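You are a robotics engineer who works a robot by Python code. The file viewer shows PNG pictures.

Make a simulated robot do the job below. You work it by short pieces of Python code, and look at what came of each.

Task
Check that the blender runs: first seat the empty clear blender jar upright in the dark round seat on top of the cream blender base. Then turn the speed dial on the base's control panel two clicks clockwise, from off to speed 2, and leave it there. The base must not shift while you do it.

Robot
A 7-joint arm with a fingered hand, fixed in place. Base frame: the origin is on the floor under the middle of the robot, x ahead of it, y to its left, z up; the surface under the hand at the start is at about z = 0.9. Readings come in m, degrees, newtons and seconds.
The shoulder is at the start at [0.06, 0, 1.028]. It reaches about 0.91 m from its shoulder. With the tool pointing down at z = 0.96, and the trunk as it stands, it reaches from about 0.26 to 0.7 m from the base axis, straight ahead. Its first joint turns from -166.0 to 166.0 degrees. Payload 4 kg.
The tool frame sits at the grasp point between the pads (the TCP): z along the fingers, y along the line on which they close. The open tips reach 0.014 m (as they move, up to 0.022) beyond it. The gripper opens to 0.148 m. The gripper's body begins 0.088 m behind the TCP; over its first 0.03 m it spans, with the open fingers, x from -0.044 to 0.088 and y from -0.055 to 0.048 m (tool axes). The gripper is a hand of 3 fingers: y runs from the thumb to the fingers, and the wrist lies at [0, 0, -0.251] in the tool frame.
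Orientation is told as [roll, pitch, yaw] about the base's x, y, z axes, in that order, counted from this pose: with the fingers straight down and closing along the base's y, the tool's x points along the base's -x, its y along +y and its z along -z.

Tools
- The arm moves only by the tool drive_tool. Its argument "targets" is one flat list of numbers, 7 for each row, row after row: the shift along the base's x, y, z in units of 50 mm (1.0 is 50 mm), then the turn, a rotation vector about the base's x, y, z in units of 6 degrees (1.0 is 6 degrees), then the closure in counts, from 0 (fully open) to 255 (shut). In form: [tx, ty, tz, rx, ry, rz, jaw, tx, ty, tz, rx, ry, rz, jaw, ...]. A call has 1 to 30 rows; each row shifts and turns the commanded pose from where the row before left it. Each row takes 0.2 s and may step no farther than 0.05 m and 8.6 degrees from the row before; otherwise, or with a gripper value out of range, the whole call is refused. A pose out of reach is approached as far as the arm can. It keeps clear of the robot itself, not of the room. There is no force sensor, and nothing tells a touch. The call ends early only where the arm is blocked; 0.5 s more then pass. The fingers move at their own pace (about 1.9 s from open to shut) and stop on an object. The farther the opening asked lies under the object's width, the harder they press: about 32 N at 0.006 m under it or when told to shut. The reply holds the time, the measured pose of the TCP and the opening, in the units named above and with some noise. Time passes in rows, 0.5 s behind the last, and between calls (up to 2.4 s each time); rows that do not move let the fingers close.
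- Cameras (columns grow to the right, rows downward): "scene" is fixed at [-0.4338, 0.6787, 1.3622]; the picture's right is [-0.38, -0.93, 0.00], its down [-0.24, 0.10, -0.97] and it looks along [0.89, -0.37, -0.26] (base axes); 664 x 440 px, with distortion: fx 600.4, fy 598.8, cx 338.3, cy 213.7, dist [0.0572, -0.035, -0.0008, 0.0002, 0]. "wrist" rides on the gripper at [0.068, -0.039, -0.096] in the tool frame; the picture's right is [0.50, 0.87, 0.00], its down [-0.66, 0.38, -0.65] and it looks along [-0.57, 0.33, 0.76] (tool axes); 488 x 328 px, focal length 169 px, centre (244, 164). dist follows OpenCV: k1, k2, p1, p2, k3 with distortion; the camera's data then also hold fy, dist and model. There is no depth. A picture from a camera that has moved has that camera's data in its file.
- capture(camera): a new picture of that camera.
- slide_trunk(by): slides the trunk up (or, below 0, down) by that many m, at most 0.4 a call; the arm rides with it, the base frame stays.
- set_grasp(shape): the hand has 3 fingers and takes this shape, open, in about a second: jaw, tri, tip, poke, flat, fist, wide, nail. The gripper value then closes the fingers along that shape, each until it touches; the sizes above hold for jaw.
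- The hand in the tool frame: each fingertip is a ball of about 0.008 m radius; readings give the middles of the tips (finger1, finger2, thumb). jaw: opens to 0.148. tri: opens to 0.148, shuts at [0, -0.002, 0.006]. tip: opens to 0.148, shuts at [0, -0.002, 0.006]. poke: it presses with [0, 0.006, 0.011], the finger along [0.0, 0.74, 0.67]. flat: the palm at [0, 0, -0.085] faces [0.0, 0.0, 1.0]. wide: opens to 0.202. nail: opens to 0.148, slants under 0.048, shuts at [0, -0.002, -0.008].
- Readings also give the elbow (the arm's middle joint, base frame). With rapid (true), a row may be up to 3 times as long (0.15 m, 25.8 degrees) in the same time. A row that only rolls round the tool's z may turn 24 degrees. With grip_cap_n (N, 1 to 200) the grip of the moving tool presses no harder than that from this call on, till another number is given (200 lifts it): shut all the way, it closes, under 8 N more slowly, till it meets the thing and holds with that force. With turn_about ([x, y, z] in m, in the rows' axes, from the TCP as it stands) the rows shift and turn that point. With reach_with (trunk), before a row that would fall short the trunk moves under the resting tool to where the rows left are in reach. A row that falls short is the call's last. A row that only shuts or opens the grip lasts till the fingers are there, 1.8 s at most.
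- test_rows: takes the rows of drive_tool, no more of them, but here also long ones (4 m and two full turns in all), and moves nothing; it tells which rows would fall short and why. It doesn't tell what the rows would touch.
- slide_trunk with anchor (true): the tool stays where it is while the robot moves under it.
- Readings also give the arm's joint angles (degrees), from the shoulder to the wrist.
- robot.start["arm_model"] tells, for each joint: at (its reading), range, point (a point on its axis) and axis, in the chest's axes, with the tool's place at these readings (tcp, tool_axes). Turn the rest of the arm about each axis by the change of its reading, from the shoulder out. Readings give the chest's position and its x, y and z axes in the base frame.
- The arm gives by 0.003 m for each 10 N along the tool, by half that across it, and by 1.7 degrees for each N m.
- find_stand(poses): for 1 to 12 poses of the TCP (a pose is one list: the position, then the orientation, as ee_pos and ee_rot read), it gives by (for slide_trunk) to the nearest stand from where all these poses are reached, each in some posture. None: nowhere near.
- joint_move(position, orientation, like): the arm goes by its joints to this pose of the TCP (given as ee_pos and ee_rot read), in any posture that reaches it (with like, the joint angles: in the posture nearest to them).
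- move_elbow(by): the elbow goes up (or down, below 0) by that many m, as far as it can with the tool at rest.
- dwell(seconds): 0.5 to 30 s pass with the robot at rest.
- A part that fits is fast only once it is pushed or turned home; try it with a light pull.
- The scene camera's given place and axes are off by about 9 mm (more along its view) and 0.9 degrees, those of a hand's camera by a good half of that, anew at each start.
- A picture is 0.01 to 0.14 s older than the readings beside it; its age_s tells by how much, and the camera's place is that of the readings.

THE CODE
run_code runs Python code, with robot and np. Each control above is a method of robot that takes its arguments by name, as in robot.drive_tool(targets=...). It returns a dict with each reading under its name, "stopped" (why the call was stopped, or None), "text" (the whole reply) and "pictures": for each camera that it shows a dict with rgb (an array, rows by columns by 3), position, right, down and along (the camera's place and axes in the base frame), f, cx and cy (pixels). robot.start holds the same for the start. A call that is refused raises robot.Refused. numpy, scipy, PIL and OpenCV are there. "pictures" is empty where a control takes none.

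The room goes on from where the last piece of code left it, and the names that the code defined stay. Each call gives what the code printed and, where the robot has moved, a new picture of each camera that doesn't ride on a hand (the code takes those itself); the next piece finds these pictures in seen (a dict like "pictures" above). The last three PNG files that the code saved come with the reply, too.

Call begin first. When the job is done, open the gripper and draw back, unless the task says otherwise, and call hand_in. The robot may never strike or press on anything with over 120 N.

Request:
begin()

```text
The code runs in /workdir/runs/start0.
time: 0.0
ee_pos: [0.3567, 0.2111, 1.2673]
ee_rot: [0.0, 0.1, 0.0]
finger_gap: 0.1478
shape: jaw
fingertips: [[0.0709, 0.0411, 0.0064], [-0.0705, 0.0411, 0.0066], [-0.0001, -0.0823, 0.0061]]
joint angles: [-28.3, 8.1, 8.9, 58.6, -1.4, 113.4, -53.4]
elbow: [0.1361, 0.045, 1.3529]
trunk travel left (down, up): [-0.463, 0.127]
chest position: [0.0002, 0.0003, 1.0284]
chest axes: [[1.0, 0.0004, 0.0], [-0.0004, 1.0, -0.0001], [0.0, 0.0001, 1.0]]
at 0 s; pictures: scene
```

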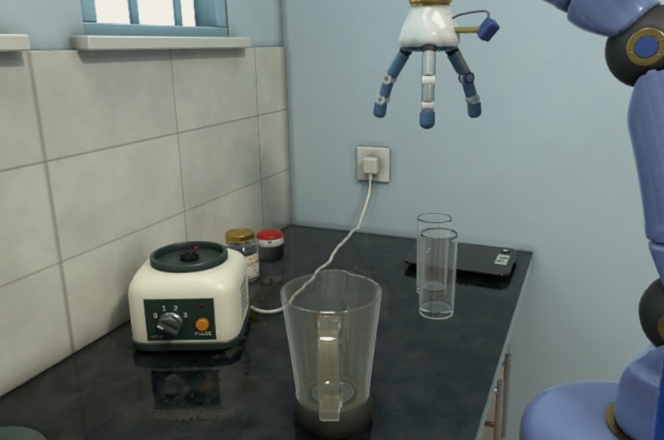

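```python
from PIL import Image
import json
print({k:v for k,v in robot.start.items() if k not in('pictures','text')})
for k,p in robot.start['pictures'].items():
    print(k,{a:b for a,b in p.items() if a!='rgb'})
r=robot.capture(camera='wrist')
p=r['pictures']['wrist']
print({a:b for a,b in p.items() if a!='rgb'})
Image.fromarray(p['rgb']).resize((1464,984),Image.LANCZOS).save('w.png')
s=robot.start['pictures']['scene']
Image.fromarray(s['rgb']).resize((1992,1320),Image.LANCZOS).save('s.png')
```

```text
{'stopped': None, 'time': 0.0, 'ee_pos': [0.3567, 0.2111, 1.2673], 'ee_rot': [0.0, 0.1, 0.0], 'finger_gap': 0.1478, 'shape': 'jaw', 'fingertips': [[0.0709, 0.0411, 0.0064], [-0.0705, 0.0411, 0.0066], [-0.0001, -0.0823, 0.0061]], 'joint angles': [-28.3, 8.1, 8.9, 58.6, -1.4, 113.4, -53.4], 'elbow': [0.1361, 0.045, 1.3529], 'trunk travel left (down, up)': [-0.463, 0.127], 'chest position': [0.0002, 0.0003, 1.0284], 'chest axes': [[1.0, 0.0004, 0.0], [-0.0004, 1.0, -0.0001], [0.0, 0.0001, 1.0]], 'arm_model': {'at': [-28.27, 8.1, 8.92, 58.58, -1.36, 113.41, -53.44], 'range': [[-164.0, 164.0], [-84.0, 118.0], [-147.0, 147.0], [2.0, 147.0], [-164.0, 164.0], [-115.0, 115.0], [-172.0, 172.0]], 'point': [[0.06, -0.0001, -0.1617], [0.06, -0.0001, 0.0002], [0.0725, 0.0066, 0.1002], [0.1305, 0.0442, 0.3284], [0.1957, 0.0914, 0.403], [0.3578, 0.2116, 0.4904], [0.3578, 0.2117, 0.4204]], 'axis': [[0.0, 0.0001, -1.0], [-0.4736, 0.8807, 0.0001], [0.1241, 0.0666, 0.99], [-0.6031, 0.7973, 0.0219], [0.7371, 0.5466, 0.3974], [-0.5957, 0.8032, 0.0002], [-0.0001, 0.0002, -1.0]], 'slides': [False, False, False, False, False, False, False], 'tcp': [0.3578, 0.2117, 0.2397], 'tool_axes': [[-1.0, -0.0002, 0.0001], [-0.0002, 1.0, 0.0002], [-0.0001, 0.0002, -1.0]]}}
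scene {'position': array([-0.4338,  0.6787,  1.3622]), 'right': array([-0.3794, -0.9252,  0.    ]), 'down': array([-0.2398,  0.0983, -0.9658]), 'along': array([ 0.8936, -0.3664, -0.2592]), 'f': 600.4, 'cx': 338.3, 'cy': 213.7, 'fy': 598.8, 'dist': array([ 0.0572, -0.035 , -0.0008,  0.0002,  0.    ]), 'model': 'radial', 'age_s': 0.105}
wrist {'position': array([0.2906, 0.1729, 1.364 ]), 'right': array([-0.4993,  0.8664,  0.001 ]), 'down': array([0.6573, 0.378 , 0.6521]), 'along': array([ 0.5645,  0.3262, -0.7582]), 'f': 169.3, 'cx': 244.0, 'cy': 164.0, 'age_s': 0.081}
{'position': array([0.2906, 0.1729, 1.364 ]), 'right': array([-0.4993,  0.8664,  0.001 ]), 'down': array([0.6573, 0.378 , 0.6521]), 'along': array([ 0.5645,  0.3262, -0.7582]), 'f': 169.3, 'cx': 244.0, 'cy': 164.0, 'age_s': 0.081}
at 0 s; pictures: w.png, s.png
```

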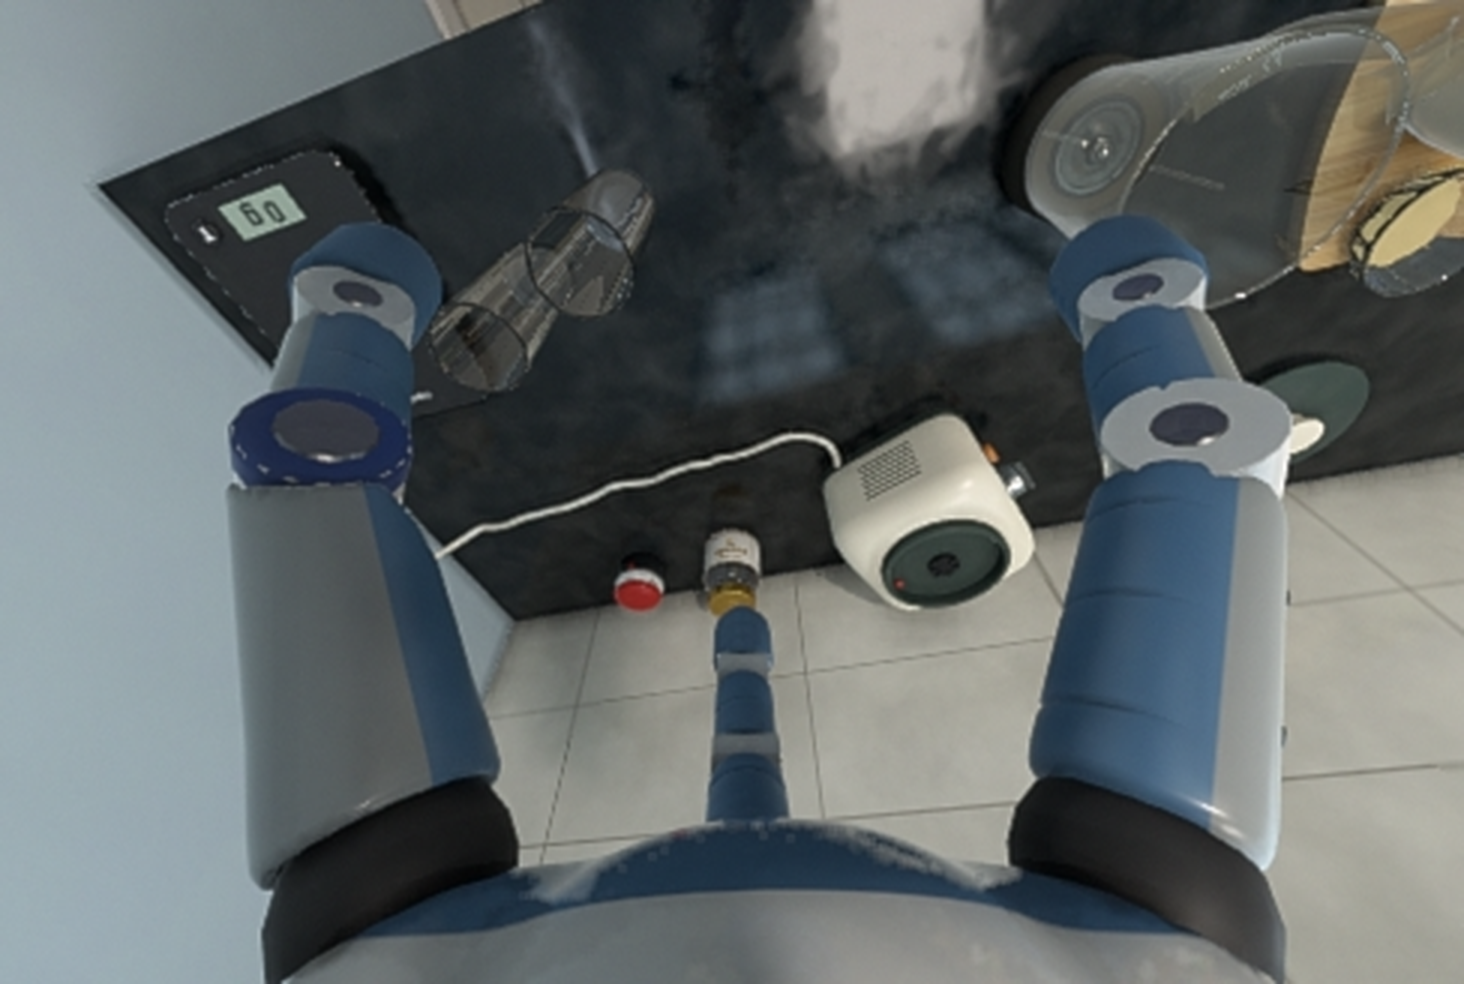

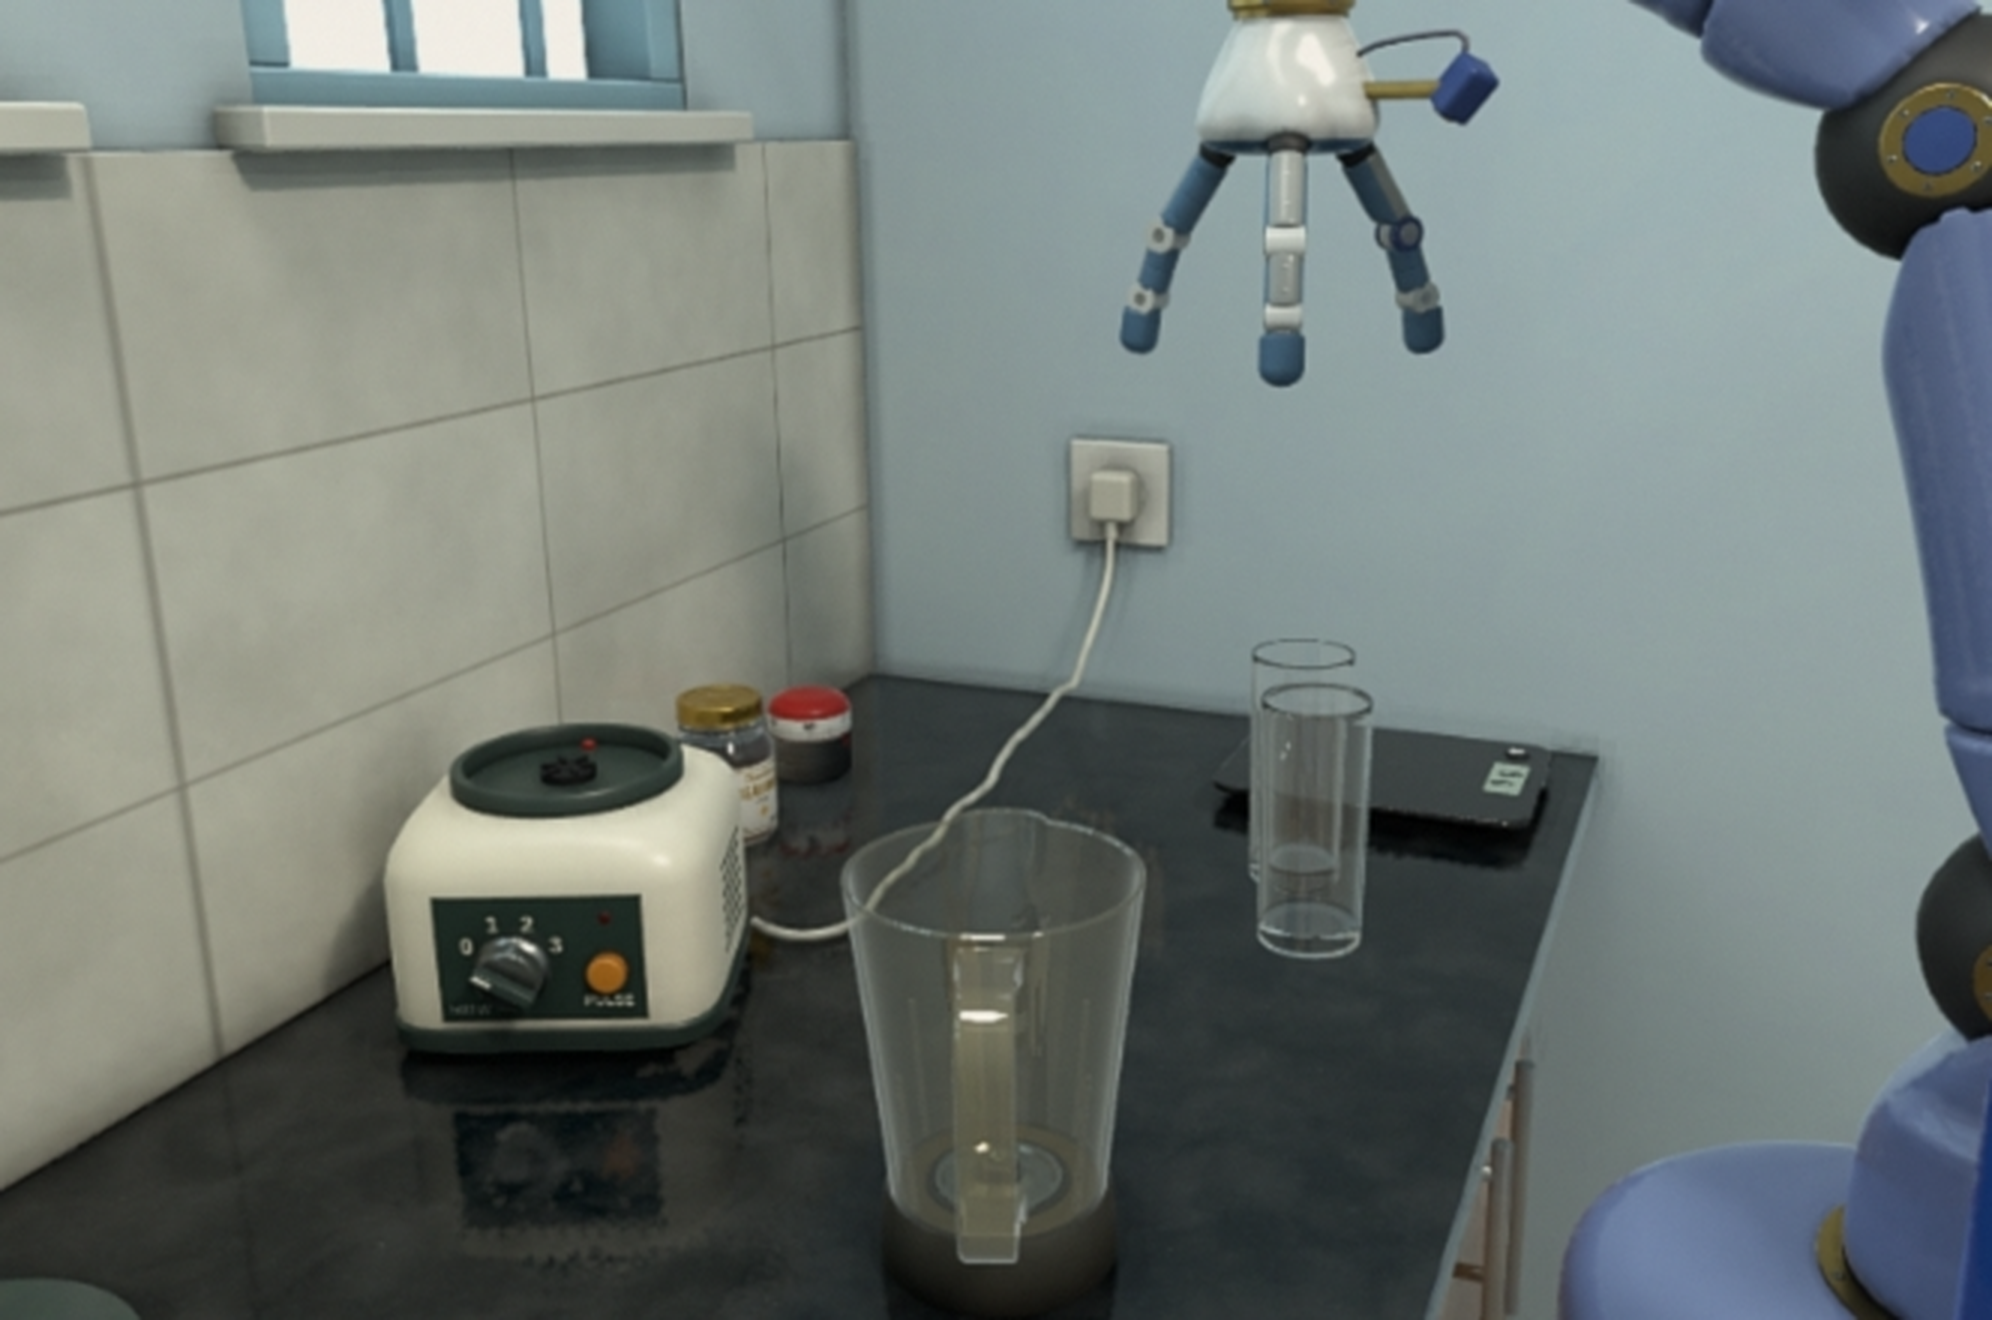

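```python
import cv2
from scipy.spatial.transform import Rotation as Rot
np.set_printoptions(precision=4,suppress=True)
def ray(p,u,v):
    f=p['f']; fy=p.get('fy',f)
    if 'dist' in p and p['dist'] is not None:
        K=np.array([[f,0,p['cx']],[0,fy,p['cy']],[0,0,1.]])
        x,y=cv2.undistortPoints(np.array([[[u,v]]],float),K,np.array(p['dist'],float))[0,0]
    else: x,y=(u-p['cx'])/f,(v-p['cy'])/fy
    d=np.array(p['along'])+x*np.array(p['right'])+y*np.array(p['down'])
    return np.array(p['position']),d/np.linalg.norm(d)
def onz(p,u,v,z):
    o,d=ray(p,u,v); return o+d*(z-o[2])/d[2]
def proj(p,P):
    P=np.atleast_2d(P)-np.array(p['position'])
    c=np.stack([P@p['right'],P@p['down'],P@p['along']],1)
    x=c[:,0]/c[:,2];y=c[:,1]/c[:,2]
    if 'dist' in p:
        k1,k2,p1,p2,k3=p['dist'];r2=x*x+y*y;s=1+k1*r2+k2*r2**2+k3*r2**3
        x,y=x*s+2*p1*x*y+p2*(r2+2*x*x),y*s+p1*(r2+2*y*y)+2*p2*x*y
    return np.stack([p['cx']+p['f']*x,p['cy']+p.get('fy',p['f'])*y],1)
def tri(*obs):
    A=np.zeros((3,3));b=np.zeros(3);rs=[]
    for p,u,v in obs:
        o,d=ray(p,u,v);M=np.eye(3)-np.outer(d,d);A+=M;b+=M@o;rs.append((o,M))
    X=np.linalg.solve(A,b)
    return X,[round(float(np.linalg.norm(M@(X-o))),4) for o,M in rs]
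S0=s;W0=p
print('coupler',tri((S0,568/3,768/3),(W0,944/3,566/3)))
print('red pin',tri((S0,589/3,744/3),(W0,900/3,584/3)))
print('pulse',tri((S0,606/3,973/3),(W0,992/3,453/3)))
print('dial',tri((S0,508/3,980/3),(W0,1025/3,482/3)))
print('redlid',tri((S0,810/3,700/3),(W0,638/3,593/3)))
print('jar blade',tri((S0,995/3,1178/3),(W0,1097/3,148/3)))
print('glass top',tri((S0,1316/3,699/3),(W0,580/3,262/3)))
print('glass2 top',tri((S0,1303/3,654/3),(W0,480/3,345/3)))
print('corner',tri((S0,875/3,675/3),(W0,515/3,620/3)))
print('corner2',tri((S0,1598/3,757/3),(W0,100/3,187/3)))
```

```text
coupler (array([0.5186, 0.5476, 1.0363]), [0.0052, 0.0052])
red pin (array([0.5618, 0.5296, 1.035 ]), [0.0047, 0.0047])
pulse (array([0.4225, 0.5489, 0.9589]), [0.0037, 0.0037])
dial (array([0.4276, 0.5981, 0.9644]), [0.0005, 0.0005])
redlid (array([0.795 , 0.3313, 0.9702]), [0.0087, 0.0087])
jar blade (array([0.2066, 0.4226, 0.9366]), [0.0028, 0.0028])
glass top (array([0.4106, 0.1448, 1.0635]), [0.0021, 0.0021])
glass2 top (array([0.4872, 0.1075, 1.0666]), [0.002, 0.002])
corner (array([1.0021, 0.2158, 0.9226]), [0.0073, 0.0073])
corner2 (array([ 0.5885, -0.2038,  0.9277]), [0.0055, 0.0055])
at 0 s; pictures: none, as the robot has not moved
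```

```python
R0=np.diag([-1.,1,-1])
def Rof(rpy): return Rot.from_euler('xyz',rpy,degrees=True).as_matrix()@R0
def rpyof(R): return Rot.from_matrix(R@R0.T).as_euler('xyz',degrees=True)
last=dict(robot.start)
JAW=0
def upd(r):
    global last
    last=r; return r
def cur(): return np.array(last['ee_pos']),Rof(last['ee_rot'])
CMD=[np.array(last['ee_pos']),Rof(last['ee_rot'])]
def resync():
    CMD[0],CMD[1]=cur()
def mkrows(P,R,jaw,step=0.03,astep=6,P0=None,R0_=None):
    P0=CMD[0] if P0 is None else P0; Ra=CMD[1] if R0_ is None else R0_
    d=np.array(P)-P0; rv=np.degrees(Rot.from_matrix(R@Ra.T).as_rotvec())
    n=int(max(1,np.ceil(np.linalg.norm(d)/step-1e-9),np.ceil(np.linalg.norm(rv)/astep-1e-9)))
    return [list(d/n/0.05)+list(rv/n/6)+[jaw]]*n
def flat(rows): return [float(x) for r in rows for x in r]
def show(r=None):
    r=r or last
    print('t',r.get('time'),'pos',r['ee_pos'],'rot',r['ee_rot'],'gap',r['finger_gap'],'stop',r['stopped'],'q',r['joint angles'],'elbow',r['elbow'],'trunk',r['trunk travel left (down, up)'])
def move(P=None,R=None,jaw=None,step=0.03,astep=6,quiet=False,**kw):
    global JAW
    if jaw is not None: JAW=jaw
    P=CMD[0] if P is None else np.array(P,float); R=CMD[1] if R is None else R
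    rows=mkrows(P,R,JAW,step,astep)
    for i in range(0,len(rows),30):
        r=upd(robot.drive_tool(targets=flat(rows[i:i+30]),**kw))
        if r['stopped']:
            print('STOPPED',r['text']); resync(); return r
    CMD[0],CMD[1]=P.copy(),R.copy()
    e=np.linalg.norm(np.array(r['ee_pos'])-P)
    if e>0.008: print('ERR',e,r['text'])
    if not quiet: show(r)
    return r
def test(P,R,**kw):
    rows=mkrows(P,R,JAW,0.045,8,**kw)
    return robot.test_rows(targets=flat(rows[:30]))['text']
LOG=[]
def snap(name=None,scene=True,scale=3):
    r=robot.capture(camera='wrist'); w=r['pictures']['wrist']
    s=robot.capture(camera='scene')['pictures']['scene'] if scene else None
    LOG.append(dict(w=w,s=s,r={k:v for k,v in last.items() if k not in('pictures','text')}))
    if name: Image.fromarray(w['rgb']).resize((488*scale,328*scale),Image.LANCZOS).save(name)
    print('snap',len(LOG)-1)
    return w,s
def crop(p,box,name,scale=6):
    im=Image.fromarray(p['rgb']).crop(box); im.resize((im.width*scale,im.height*scale),Image.BICUBIC).save(name)
LOG.append(dict(w=W0,s=S0,r={k:v for k,v in last.items() if k not in('pictures','text')}))
print(test([0.26,0.44,1.27],Rof([0,0,0])))
r=move([0.26,0.44,1.27],Rof([0,0,0]))
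print(r['text']); print(r['pictures'].keys())
snap('w.png')
```

```text
would fall short: row 3, 4, 5, 6 (row 3: joint 6 at its end (1 is at the shoulder); short by 0.031 m and 0.0 degrees; the last pose is in reach with the trunk moved by 0.1 m; with reach_with the robot looks for a place from which the rows are in reach)
fingertips at the last pose, as now bent (base frame): [[0.19, 0.481, 1.264], [0.332, 0.481, 1.264], [0.261, 0.358, 1.264]]
ERR 0.14770013540955199 time: 1.4
ee_pos: [0.3202, 0.3052, 1.2655]
ee_rot: [0.2, -0.4, -0.1]
finger_gap: 0.1478
shape: jaw
fingertips: [[0.0709, 0.0411, 0.0064], [-0.0705, 0.0411, 0.0066], [-0.0001, -0.0823, 0.0061]]
joint angles: [-49.2, 15.1, 0.8, 49.3, -0.4, 115.2, -40.2]
elbow: [0.1387, 0.0951, 1.3428]
out of reach, approached as far as the arm can: row 4 (row 4: joint 6 at its end (1 is at the shoulder); short by 0.01 m and 0.0 degrees)
joints allow a turn about the tool's z of: [210.0, -130.0]
trunk travel left (down, up): [-0.463, 0.127]
chest position: [0.0006, 0.0003, 1.0284]
chest axes: [[1.0, 0.0, -0.0001], [0.0, 1.0, 0.0], [0.0001, 0.0, 1.0]]
t 1.4 pos [0.3202, 0.3052, 1.2655] rot [0.2, -0.4, -0.1] gap 0.1478 stop None q [-49.2, 15.1, 0.8, 49.3, -0.4, 115.2, -40.2] elbow [0.1387, 0.0951, 1.3428] trunk [-0.463, 0.127]
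time: 1.4
ee_pos: [0.3202, 0.3052, 1.2655]
ee_rot: [0.2, -0.4, -0.1]
finger_gap: 0.1478
shape: jaw
fingertips: [[0.0709, 0.0411, 0.0064], [-0.0705, 0.0411, 0.0066], [-0.0001, -0.0823, 0.0061]]
joint angles: [-49.2, 15.1, 0.8, 49.3, -0.4, 115.2, -40.2]
elbow: [0.1387, 0.0951, 1.3428]
out of reach, approached as far as the arm can: row 4 (row 4: joint 6 at its end (1 is at the shoulder); short by 0.01 m and 0.0 degrees)
joints allow a turn about the tool's z of: [210.0, -130.0]
trunk travel left (down, up): [-0.463, 0.127]
chest position: [0.0006, 0.0003, 1.0284]
chest axes: [[1.0, 0.0, -0.0001], [0.0, 1.0, 0.0], [0.0001, 0.0, 1.0]]
dict_keys([])
snap 1
at 1 s; pictures: scene, w.png
```

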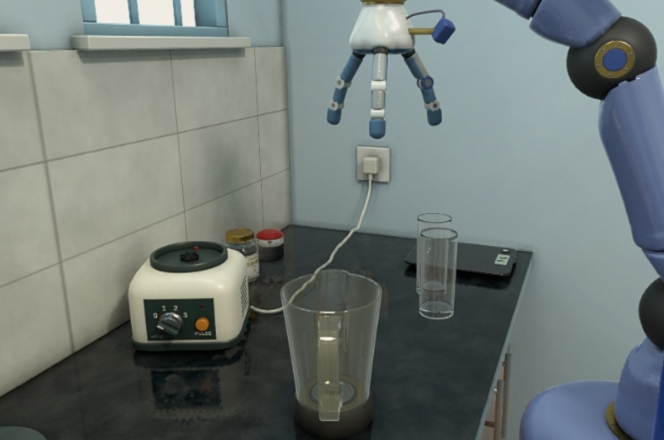

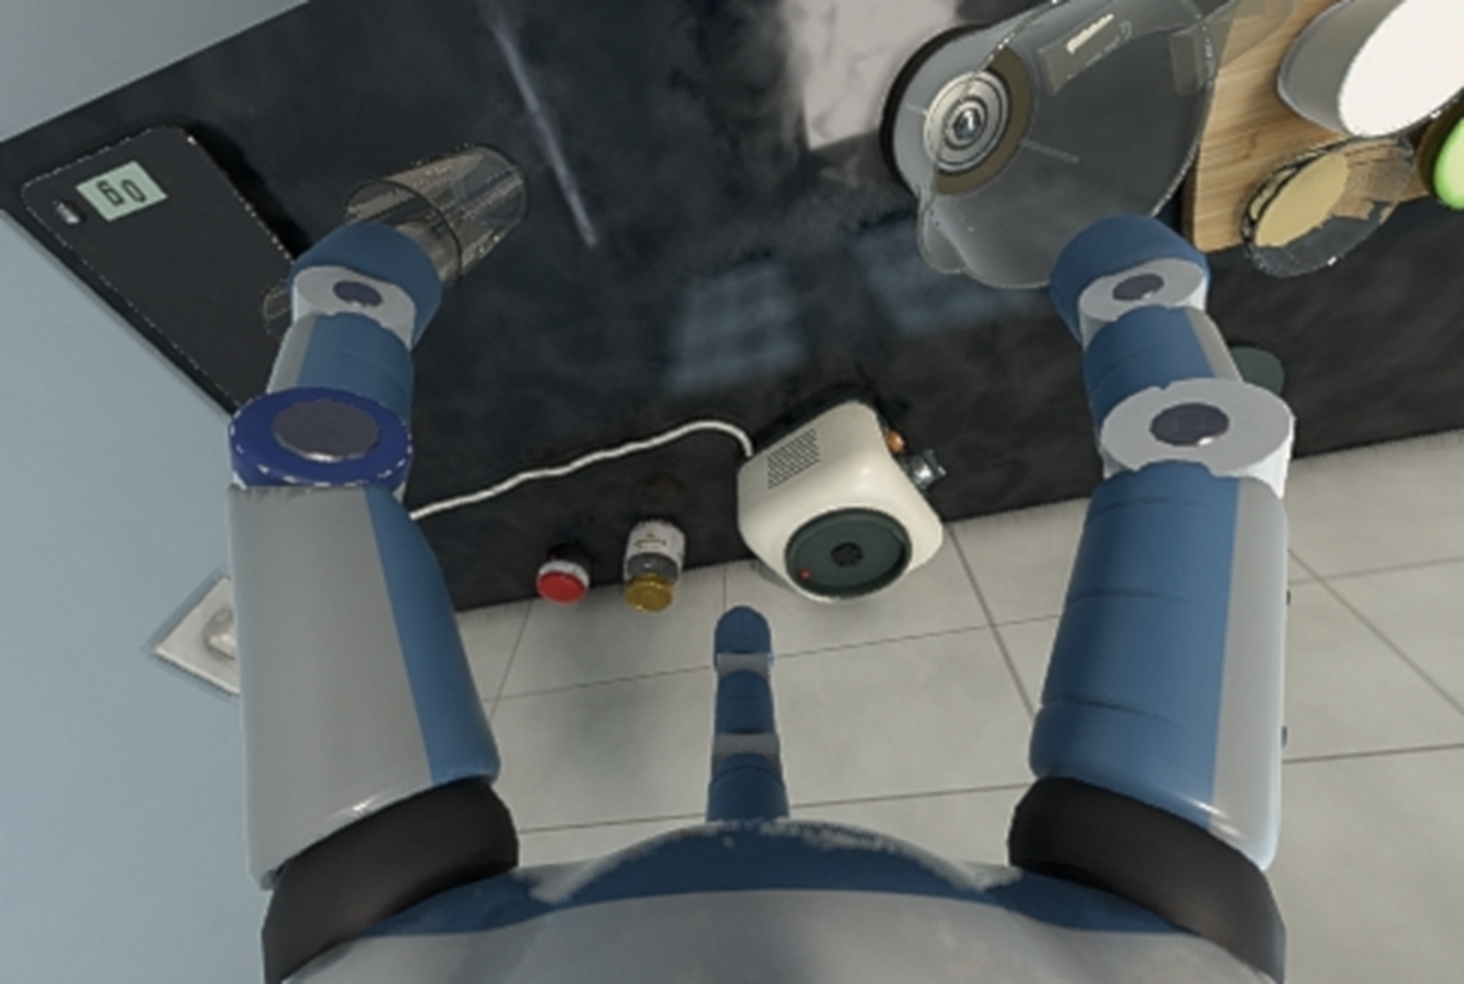

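```python
resync()
AM=robot.start['arm_model']
def fk(q,chest):
    Rm=np.eye(3);t=np.zeros(3);pts=[]
    for i in range(7):
        a=np.array(AM['axis'][i]);a=a/np.linalg.norm(a);p_=np.array(AM['point'][i])
        pts.append(Rm@p_+t+chest)
        Ri=Rot.from_rotvec(a*np.radians(q[i]-AM['at'][i])).as_matrix()
        t=t+Rm@(p_-Ri@p_);Rm=Rm@Ri
    return Rm@np.array(AM['tcp'])+t+chest,Rm@np.array(AM['tool_axes']).T,np.array(pts)
P,R,pts=fk(last['joint angles'],np.array(last['chest position']));print(P,rpyof(R),pts)
def move(P=None,R=None,jaw=None,step=0.03,astep=6,quiet=False,**kw):
    global JAW
    if jaw is not None: JAW=jaw
    P=CMD[0] if P is None else np.array(P,float); R=CMD[1] if R is None else R
    rows=mkrows(P,R,JAW,step,astep)
    for i in range(0,len(rows),30):
        r=upd(robot.drive_tool(targets=flat(rows[i:i+30]),**kw))
        if r['stopped'] or 'out of reach' in r['text'] or 'blocked' in r['text']:
            print('STOPPED',r['text']); resync(); raise RuntimeError('stopped')
    CMD[0],CMD[1]=P.copy(),R.copy()
    e=np.linalg.norm(np.array(r['ee_pos'])-P)
    if e>0.008: print('ERR',e,r['text'])
    if not quiet: show(r)
    return r
r=upd(robot.slide_trunk(by=0.12,anchor=True));show();resync()
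print(test([0.22,0.40,1.25],Rof([0,0,30])))
```

```text
[0.3201 0.3053 1.2661] [ 0.2152 -0.3704  0.0092] [[0.0606 0.0002 0.8667]
 [0.0606 0.0002 1.0286]
 [0.0778 0.0201 1.1261]
 [0.1405 0.0935 1.3441]
 [0.1907 0.1527 1.4218]
 [0.3185 0.3043 1.5168]
 [0.3189 0.3047 1.4468]]
t 3.6 pos [0.3195, 0.3057, 1.2648] rot [0.3, -0.3, 0.0] gap 0.1478 stop None q [-50.2, 6.8, -0.5, 82.4, -0.1, 90.4, -40.3] elbow [0.1091, 0.056, 1.4763] trunk [-0.583, 0.007]
every row is in reach
fingertips at the last pose, as now bent (base frame): [[0.138, 0.4, 1.245], [0.261, 0.471, 1.245], [0.261, 0.329, 1.245]]
at 4 s; pictures: scene
```

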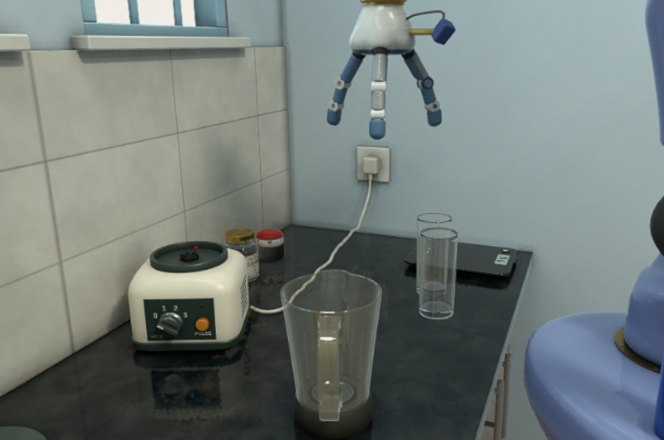

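```python
move([0.19,0.39,1.24],Rof([0,0,30]))
snap('w1.png')
print(test([0.12,0.46,1.24],Rof([0,0,40])))
move([0.12,0.46,1.24],Rof([0,0,40]))
snap('w2.png')
```

```text
t 5.3 pos [0.1902, 0.3868, 1.2419] rot [0.0, -0.2, 30.0] gap 0.1478 stop None q [-61.4, 8.3, 11.8, 85.0, -1.9, 86.8, -47.0] elbow [0.096, 0.0764, 1.4738] trunk [-0.583, 0.007]
snap 2
every row is in reach
fingertips at the last pose, as now bent (base frame): [[0.039, 0.445, 1.235], [0.148, 0.536, 1.235], [0.172, 0.396, 1.235]]
t 6.6 pos [0.1207, 0.4588, 1.2395] rot [0.0, -0.2, 40.0] gap 0.1478 stop None q [-70.0, 18.5, 17.5, 72.2, -5.7, 90.0, -43.3] elbow [0.0965, 0.1365, 1.453] trunk [-0.583, 0.007]
snap 3
at 7 s; pictures: scene, w1.png, w2.png
```

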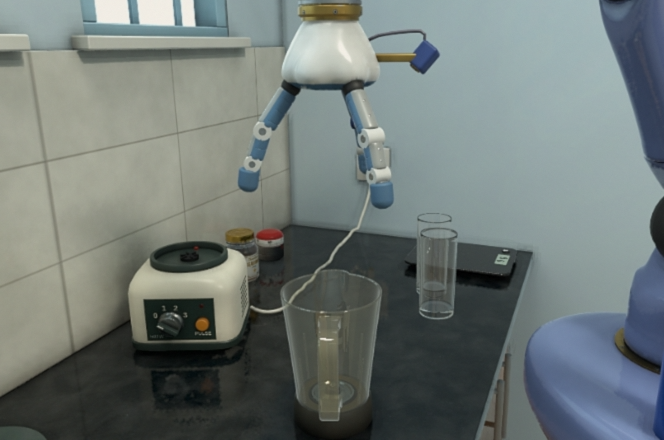

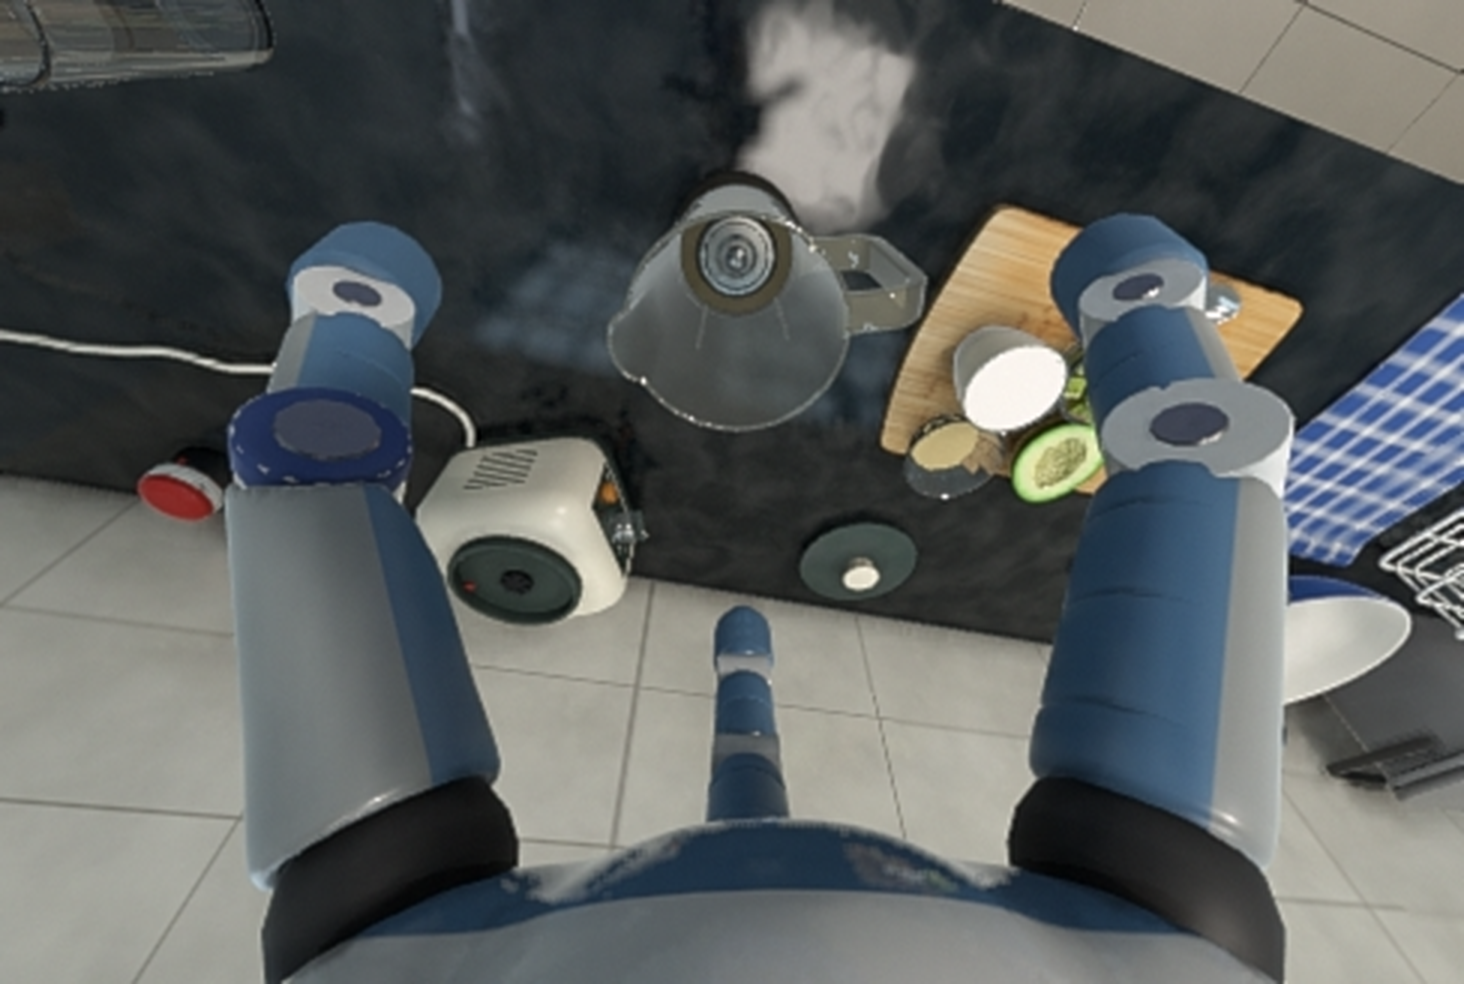

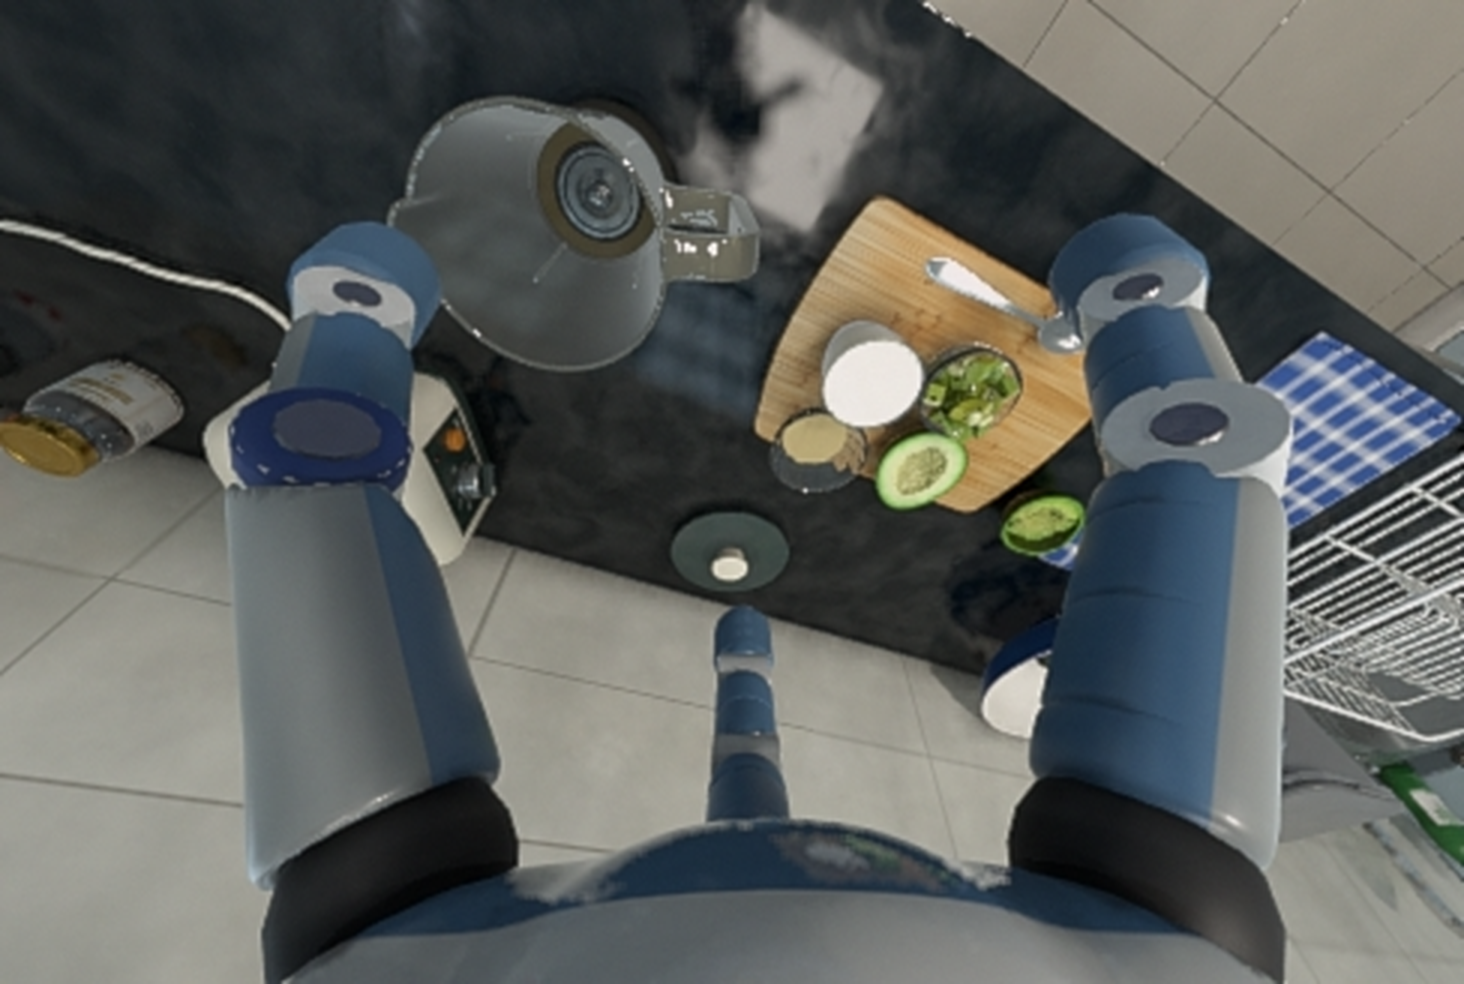

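```python
def Rdir(az,tilt,roll=0):
    # tool z points to azimuth az, tilted 'tilt' deg from straight down; roll about tool z; at roll 0 tool x points back/down, y to the left
    return Rot.from_euler('z',az,degrees=True).as_matrix()@Rot.from_euler('y',-tilt,degrees=True).as_matrix()@R0@Rot.from_euler('z',roll,degrees=True).as_matrix()
print(Rdir(0,90))
Ra=Rdir(45,20,30)
print(test([0.33,0.52,1.22],Ra))
move([0.33,0.52,1.22],Ra)
snap('w1.png')
print(test([0.47,0.52,1.17],Ra))
```

```text
[[-0.  0.  1.]
 [ 0.  1.  0.]
 [-1.  0. -0.]]
every row is in reach
fingertips at the last pose, as now bent (base frame): [[0.254, 0.544, 1.202], [0.385, 0.575, 1.244], [0.354, 0.443, 1.201]]
t 8.7 pos [0.3299, 0.5225, 1.2207] rot [10.3, -17.0, 13.5] gap 0.1478 stop None q [-61.1, 26.6, 7.1, 65.9, -11.1, 69.4, -35.8] elbow [0.1428, 0.1638, 1.433] trunk [-0.583, 0.007]
snap 4
every row is in reach
fingertips at the last pose, as now bent (base frame): [[0.393, 0.544, 1.152], [0.525, 0.575, 1.194], [0.494, 0.443, 1.151]]
at 9 s; pictures: scene, w1.png
```

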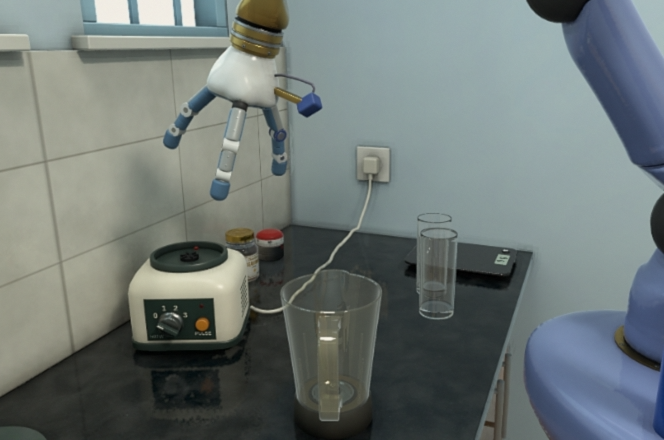

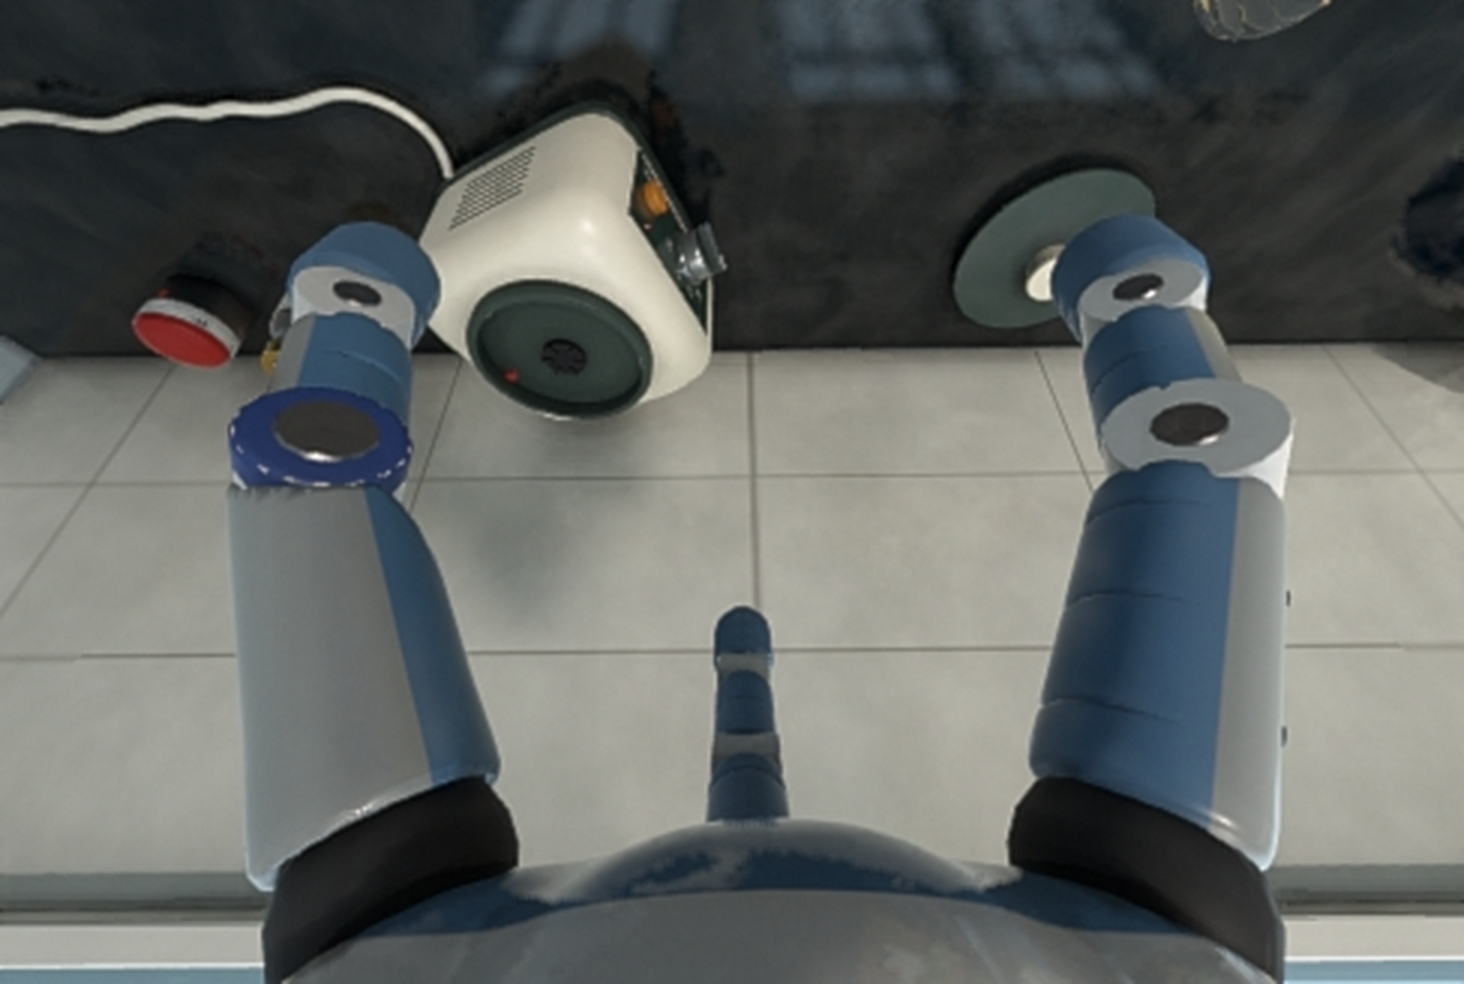

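```python
move([0.47,0.51,1.15],Ra)
snap('w1.png')
Rb=Rdir(30,20,40)
print(test([0.45,0.53,1.10],Rb))
move([0.45,0.53,1.11],Rb)
snap('w2.png')
```

```text
t 10.4 pos [0.4674, 0.5091, 1.1496] rot [10.3, -17.0, 13.5] gap 0.1478 stop None q [-48.4, 39.7, 7.3, 57.0, -8.1, 64.1, -49.6] elbow [0.2165, 0.1848, 1.3861] trunk [-0.583, 0.007]
snap 5
every row is in reach
fingertips at the last pose, as now bent (base frame): [[0.389, 0.583, 1.086], [0.524, 0.556, 1.123], [0.439, 0.451, 1.077]]
t 11.9 pos [0.4512, 0.5289, 1.1104] rot [13.3, -15.0, -11.8] gap 0.1478 stop None q [-57.0, 42.8, -0.3, 58.1, -9.6, 61.4, -19.8] elbow [0.2012, 0.2134, 1.371] trunk [-0.583, 0.007]
snap 6
at 12 s; pictures: scene, w1.png, w2.png
```

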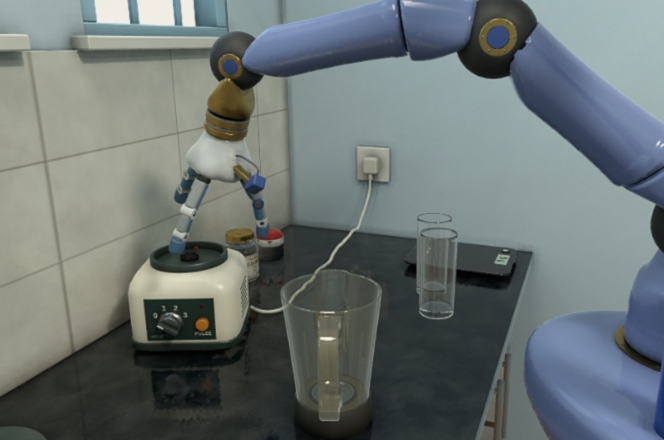

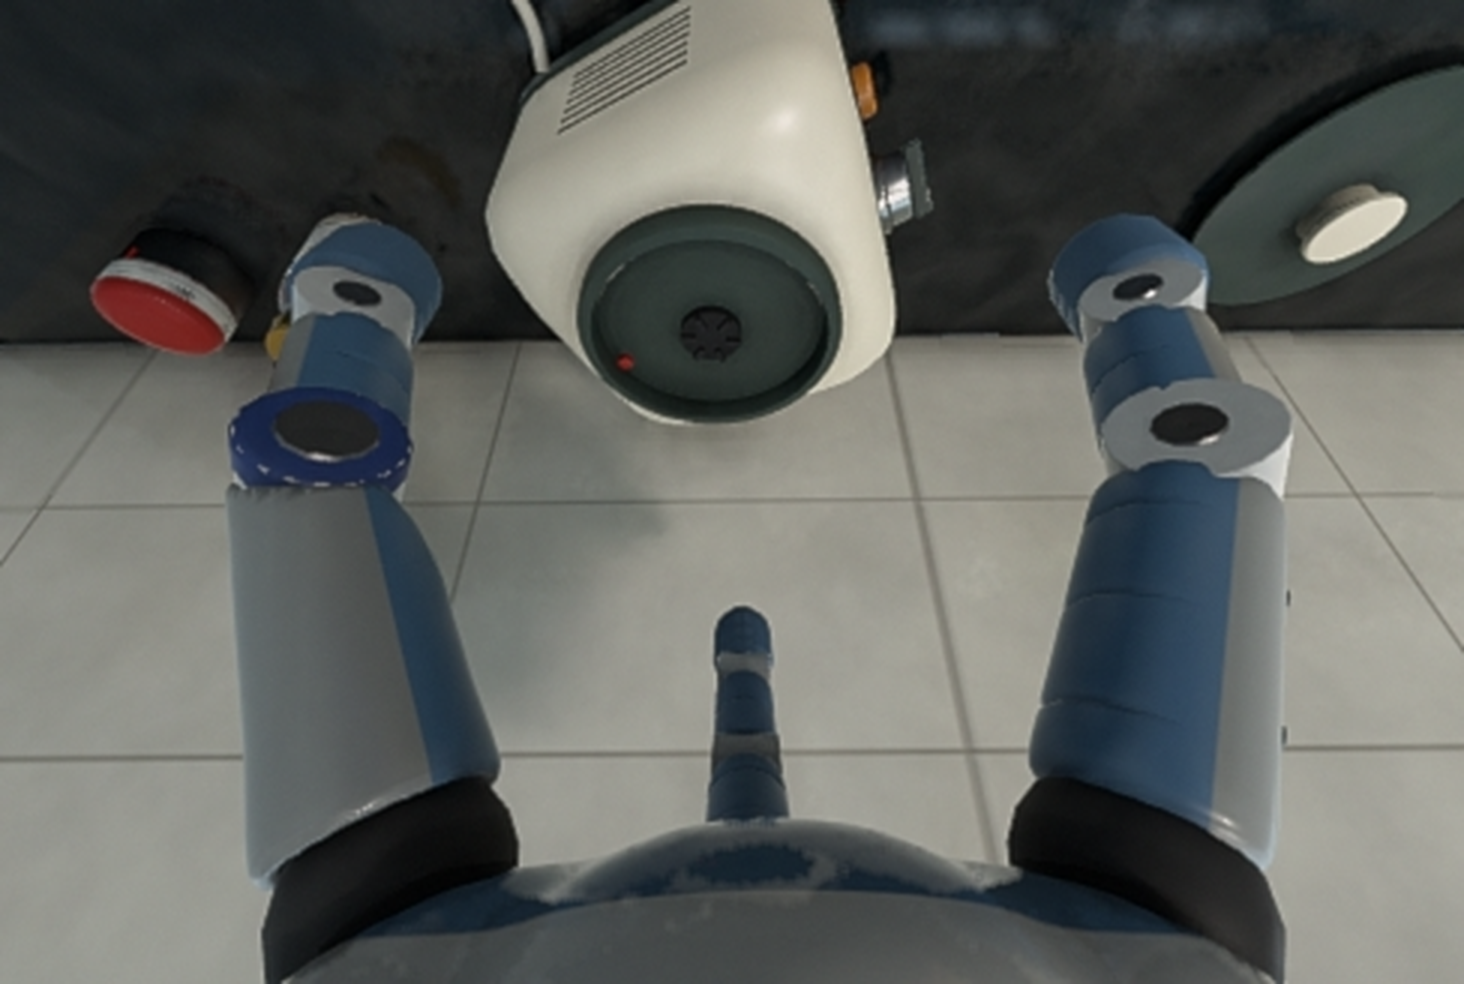

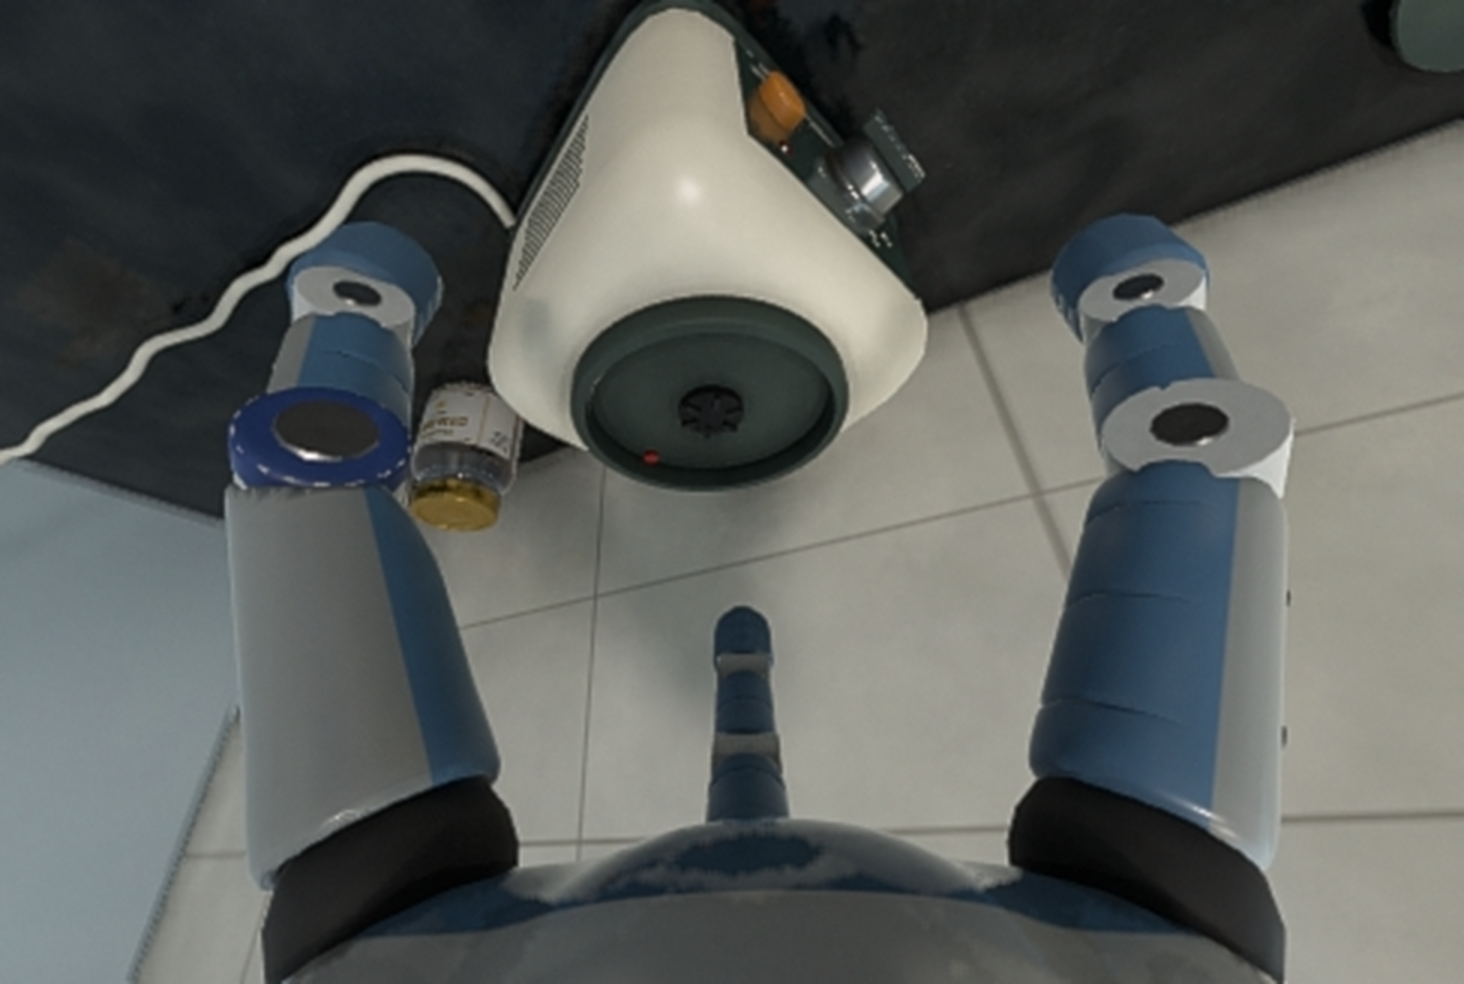

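```python
def snap(name=None,scene=True,scale=3):
    r=upd(robot.capture(camera='wrist')) if False else robot.capture(camera='wrist'); w=r['pictures']['wrist']
    r2=robot.capture(camera='scene') if scene else None
    s=r2['pictures']['scene'] if scene else None
    LOG.append(dict(w=w,s=s,r={k:v for k,v in last.items() if k not in('pictures','text')},rc={k:v for k,v in r.items() if k not in('pictures',)}))
    if name: Image.fromarray(w['rgb']).resize((488*scale,328*scale),Image.LANCZOS).save(name)
    print('snap',len(LOG)-1)
    return w,s
move([0.46,0.52,1.15],Rb,quiet=True)
Rc=Rdir(45,18,110)
print(test([0.47,0.52,1.15],Rc))
move([0.47,0.52,1.15],Rc,astep=8)
upd(robot.dwell(seconds=0.5));show()
snap('w1.png');print(LOG[-1]['rc'])
Rd=Rdir(45,18,-55)
print(test([0.47,0.52,1.15],Rd))
```

```text
every row is in reach
fingertips at the last pose, as now bent (base frame): [[0.475, 0.6, 1.165], [0.537, 0.473, 1.15], [0.398, 0.488, 1.121]]
t 14.7 pos [0.4691, 0.5188, 1.151] rot [17.1, 6.2, -64.0] gap 0.1478 stop None q [-55.3, 43.7, -6.2, 49.0, 2.6, 69.4, 26.0] elbow [0.2119, 0.2095, 1.367] trunk [-0.583, 0.007]
t 15.2 pos [0.4692, 0.5188, 1.151] rot [17.3, 6.3, -63.9] gap 0.1478 stop None q [-55.3, 43.7, -6.2, 49.1, 2.5, 69.3, 25.8] elbow [0.21, 0.2113, 1.367] trunk [-0.583, 0.007]
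snap 7
{'stopped': None, 'text': 'taken', 'taken': ''}
every row is in reach
fingertips at the last pose, as now bent (base frame): [[0.444, 0.446, 1.122], [0.417, 0.583, 1.148], [0.548, 0.532, 1.166]]
at 15 s; pictures: scene, w1.png
```

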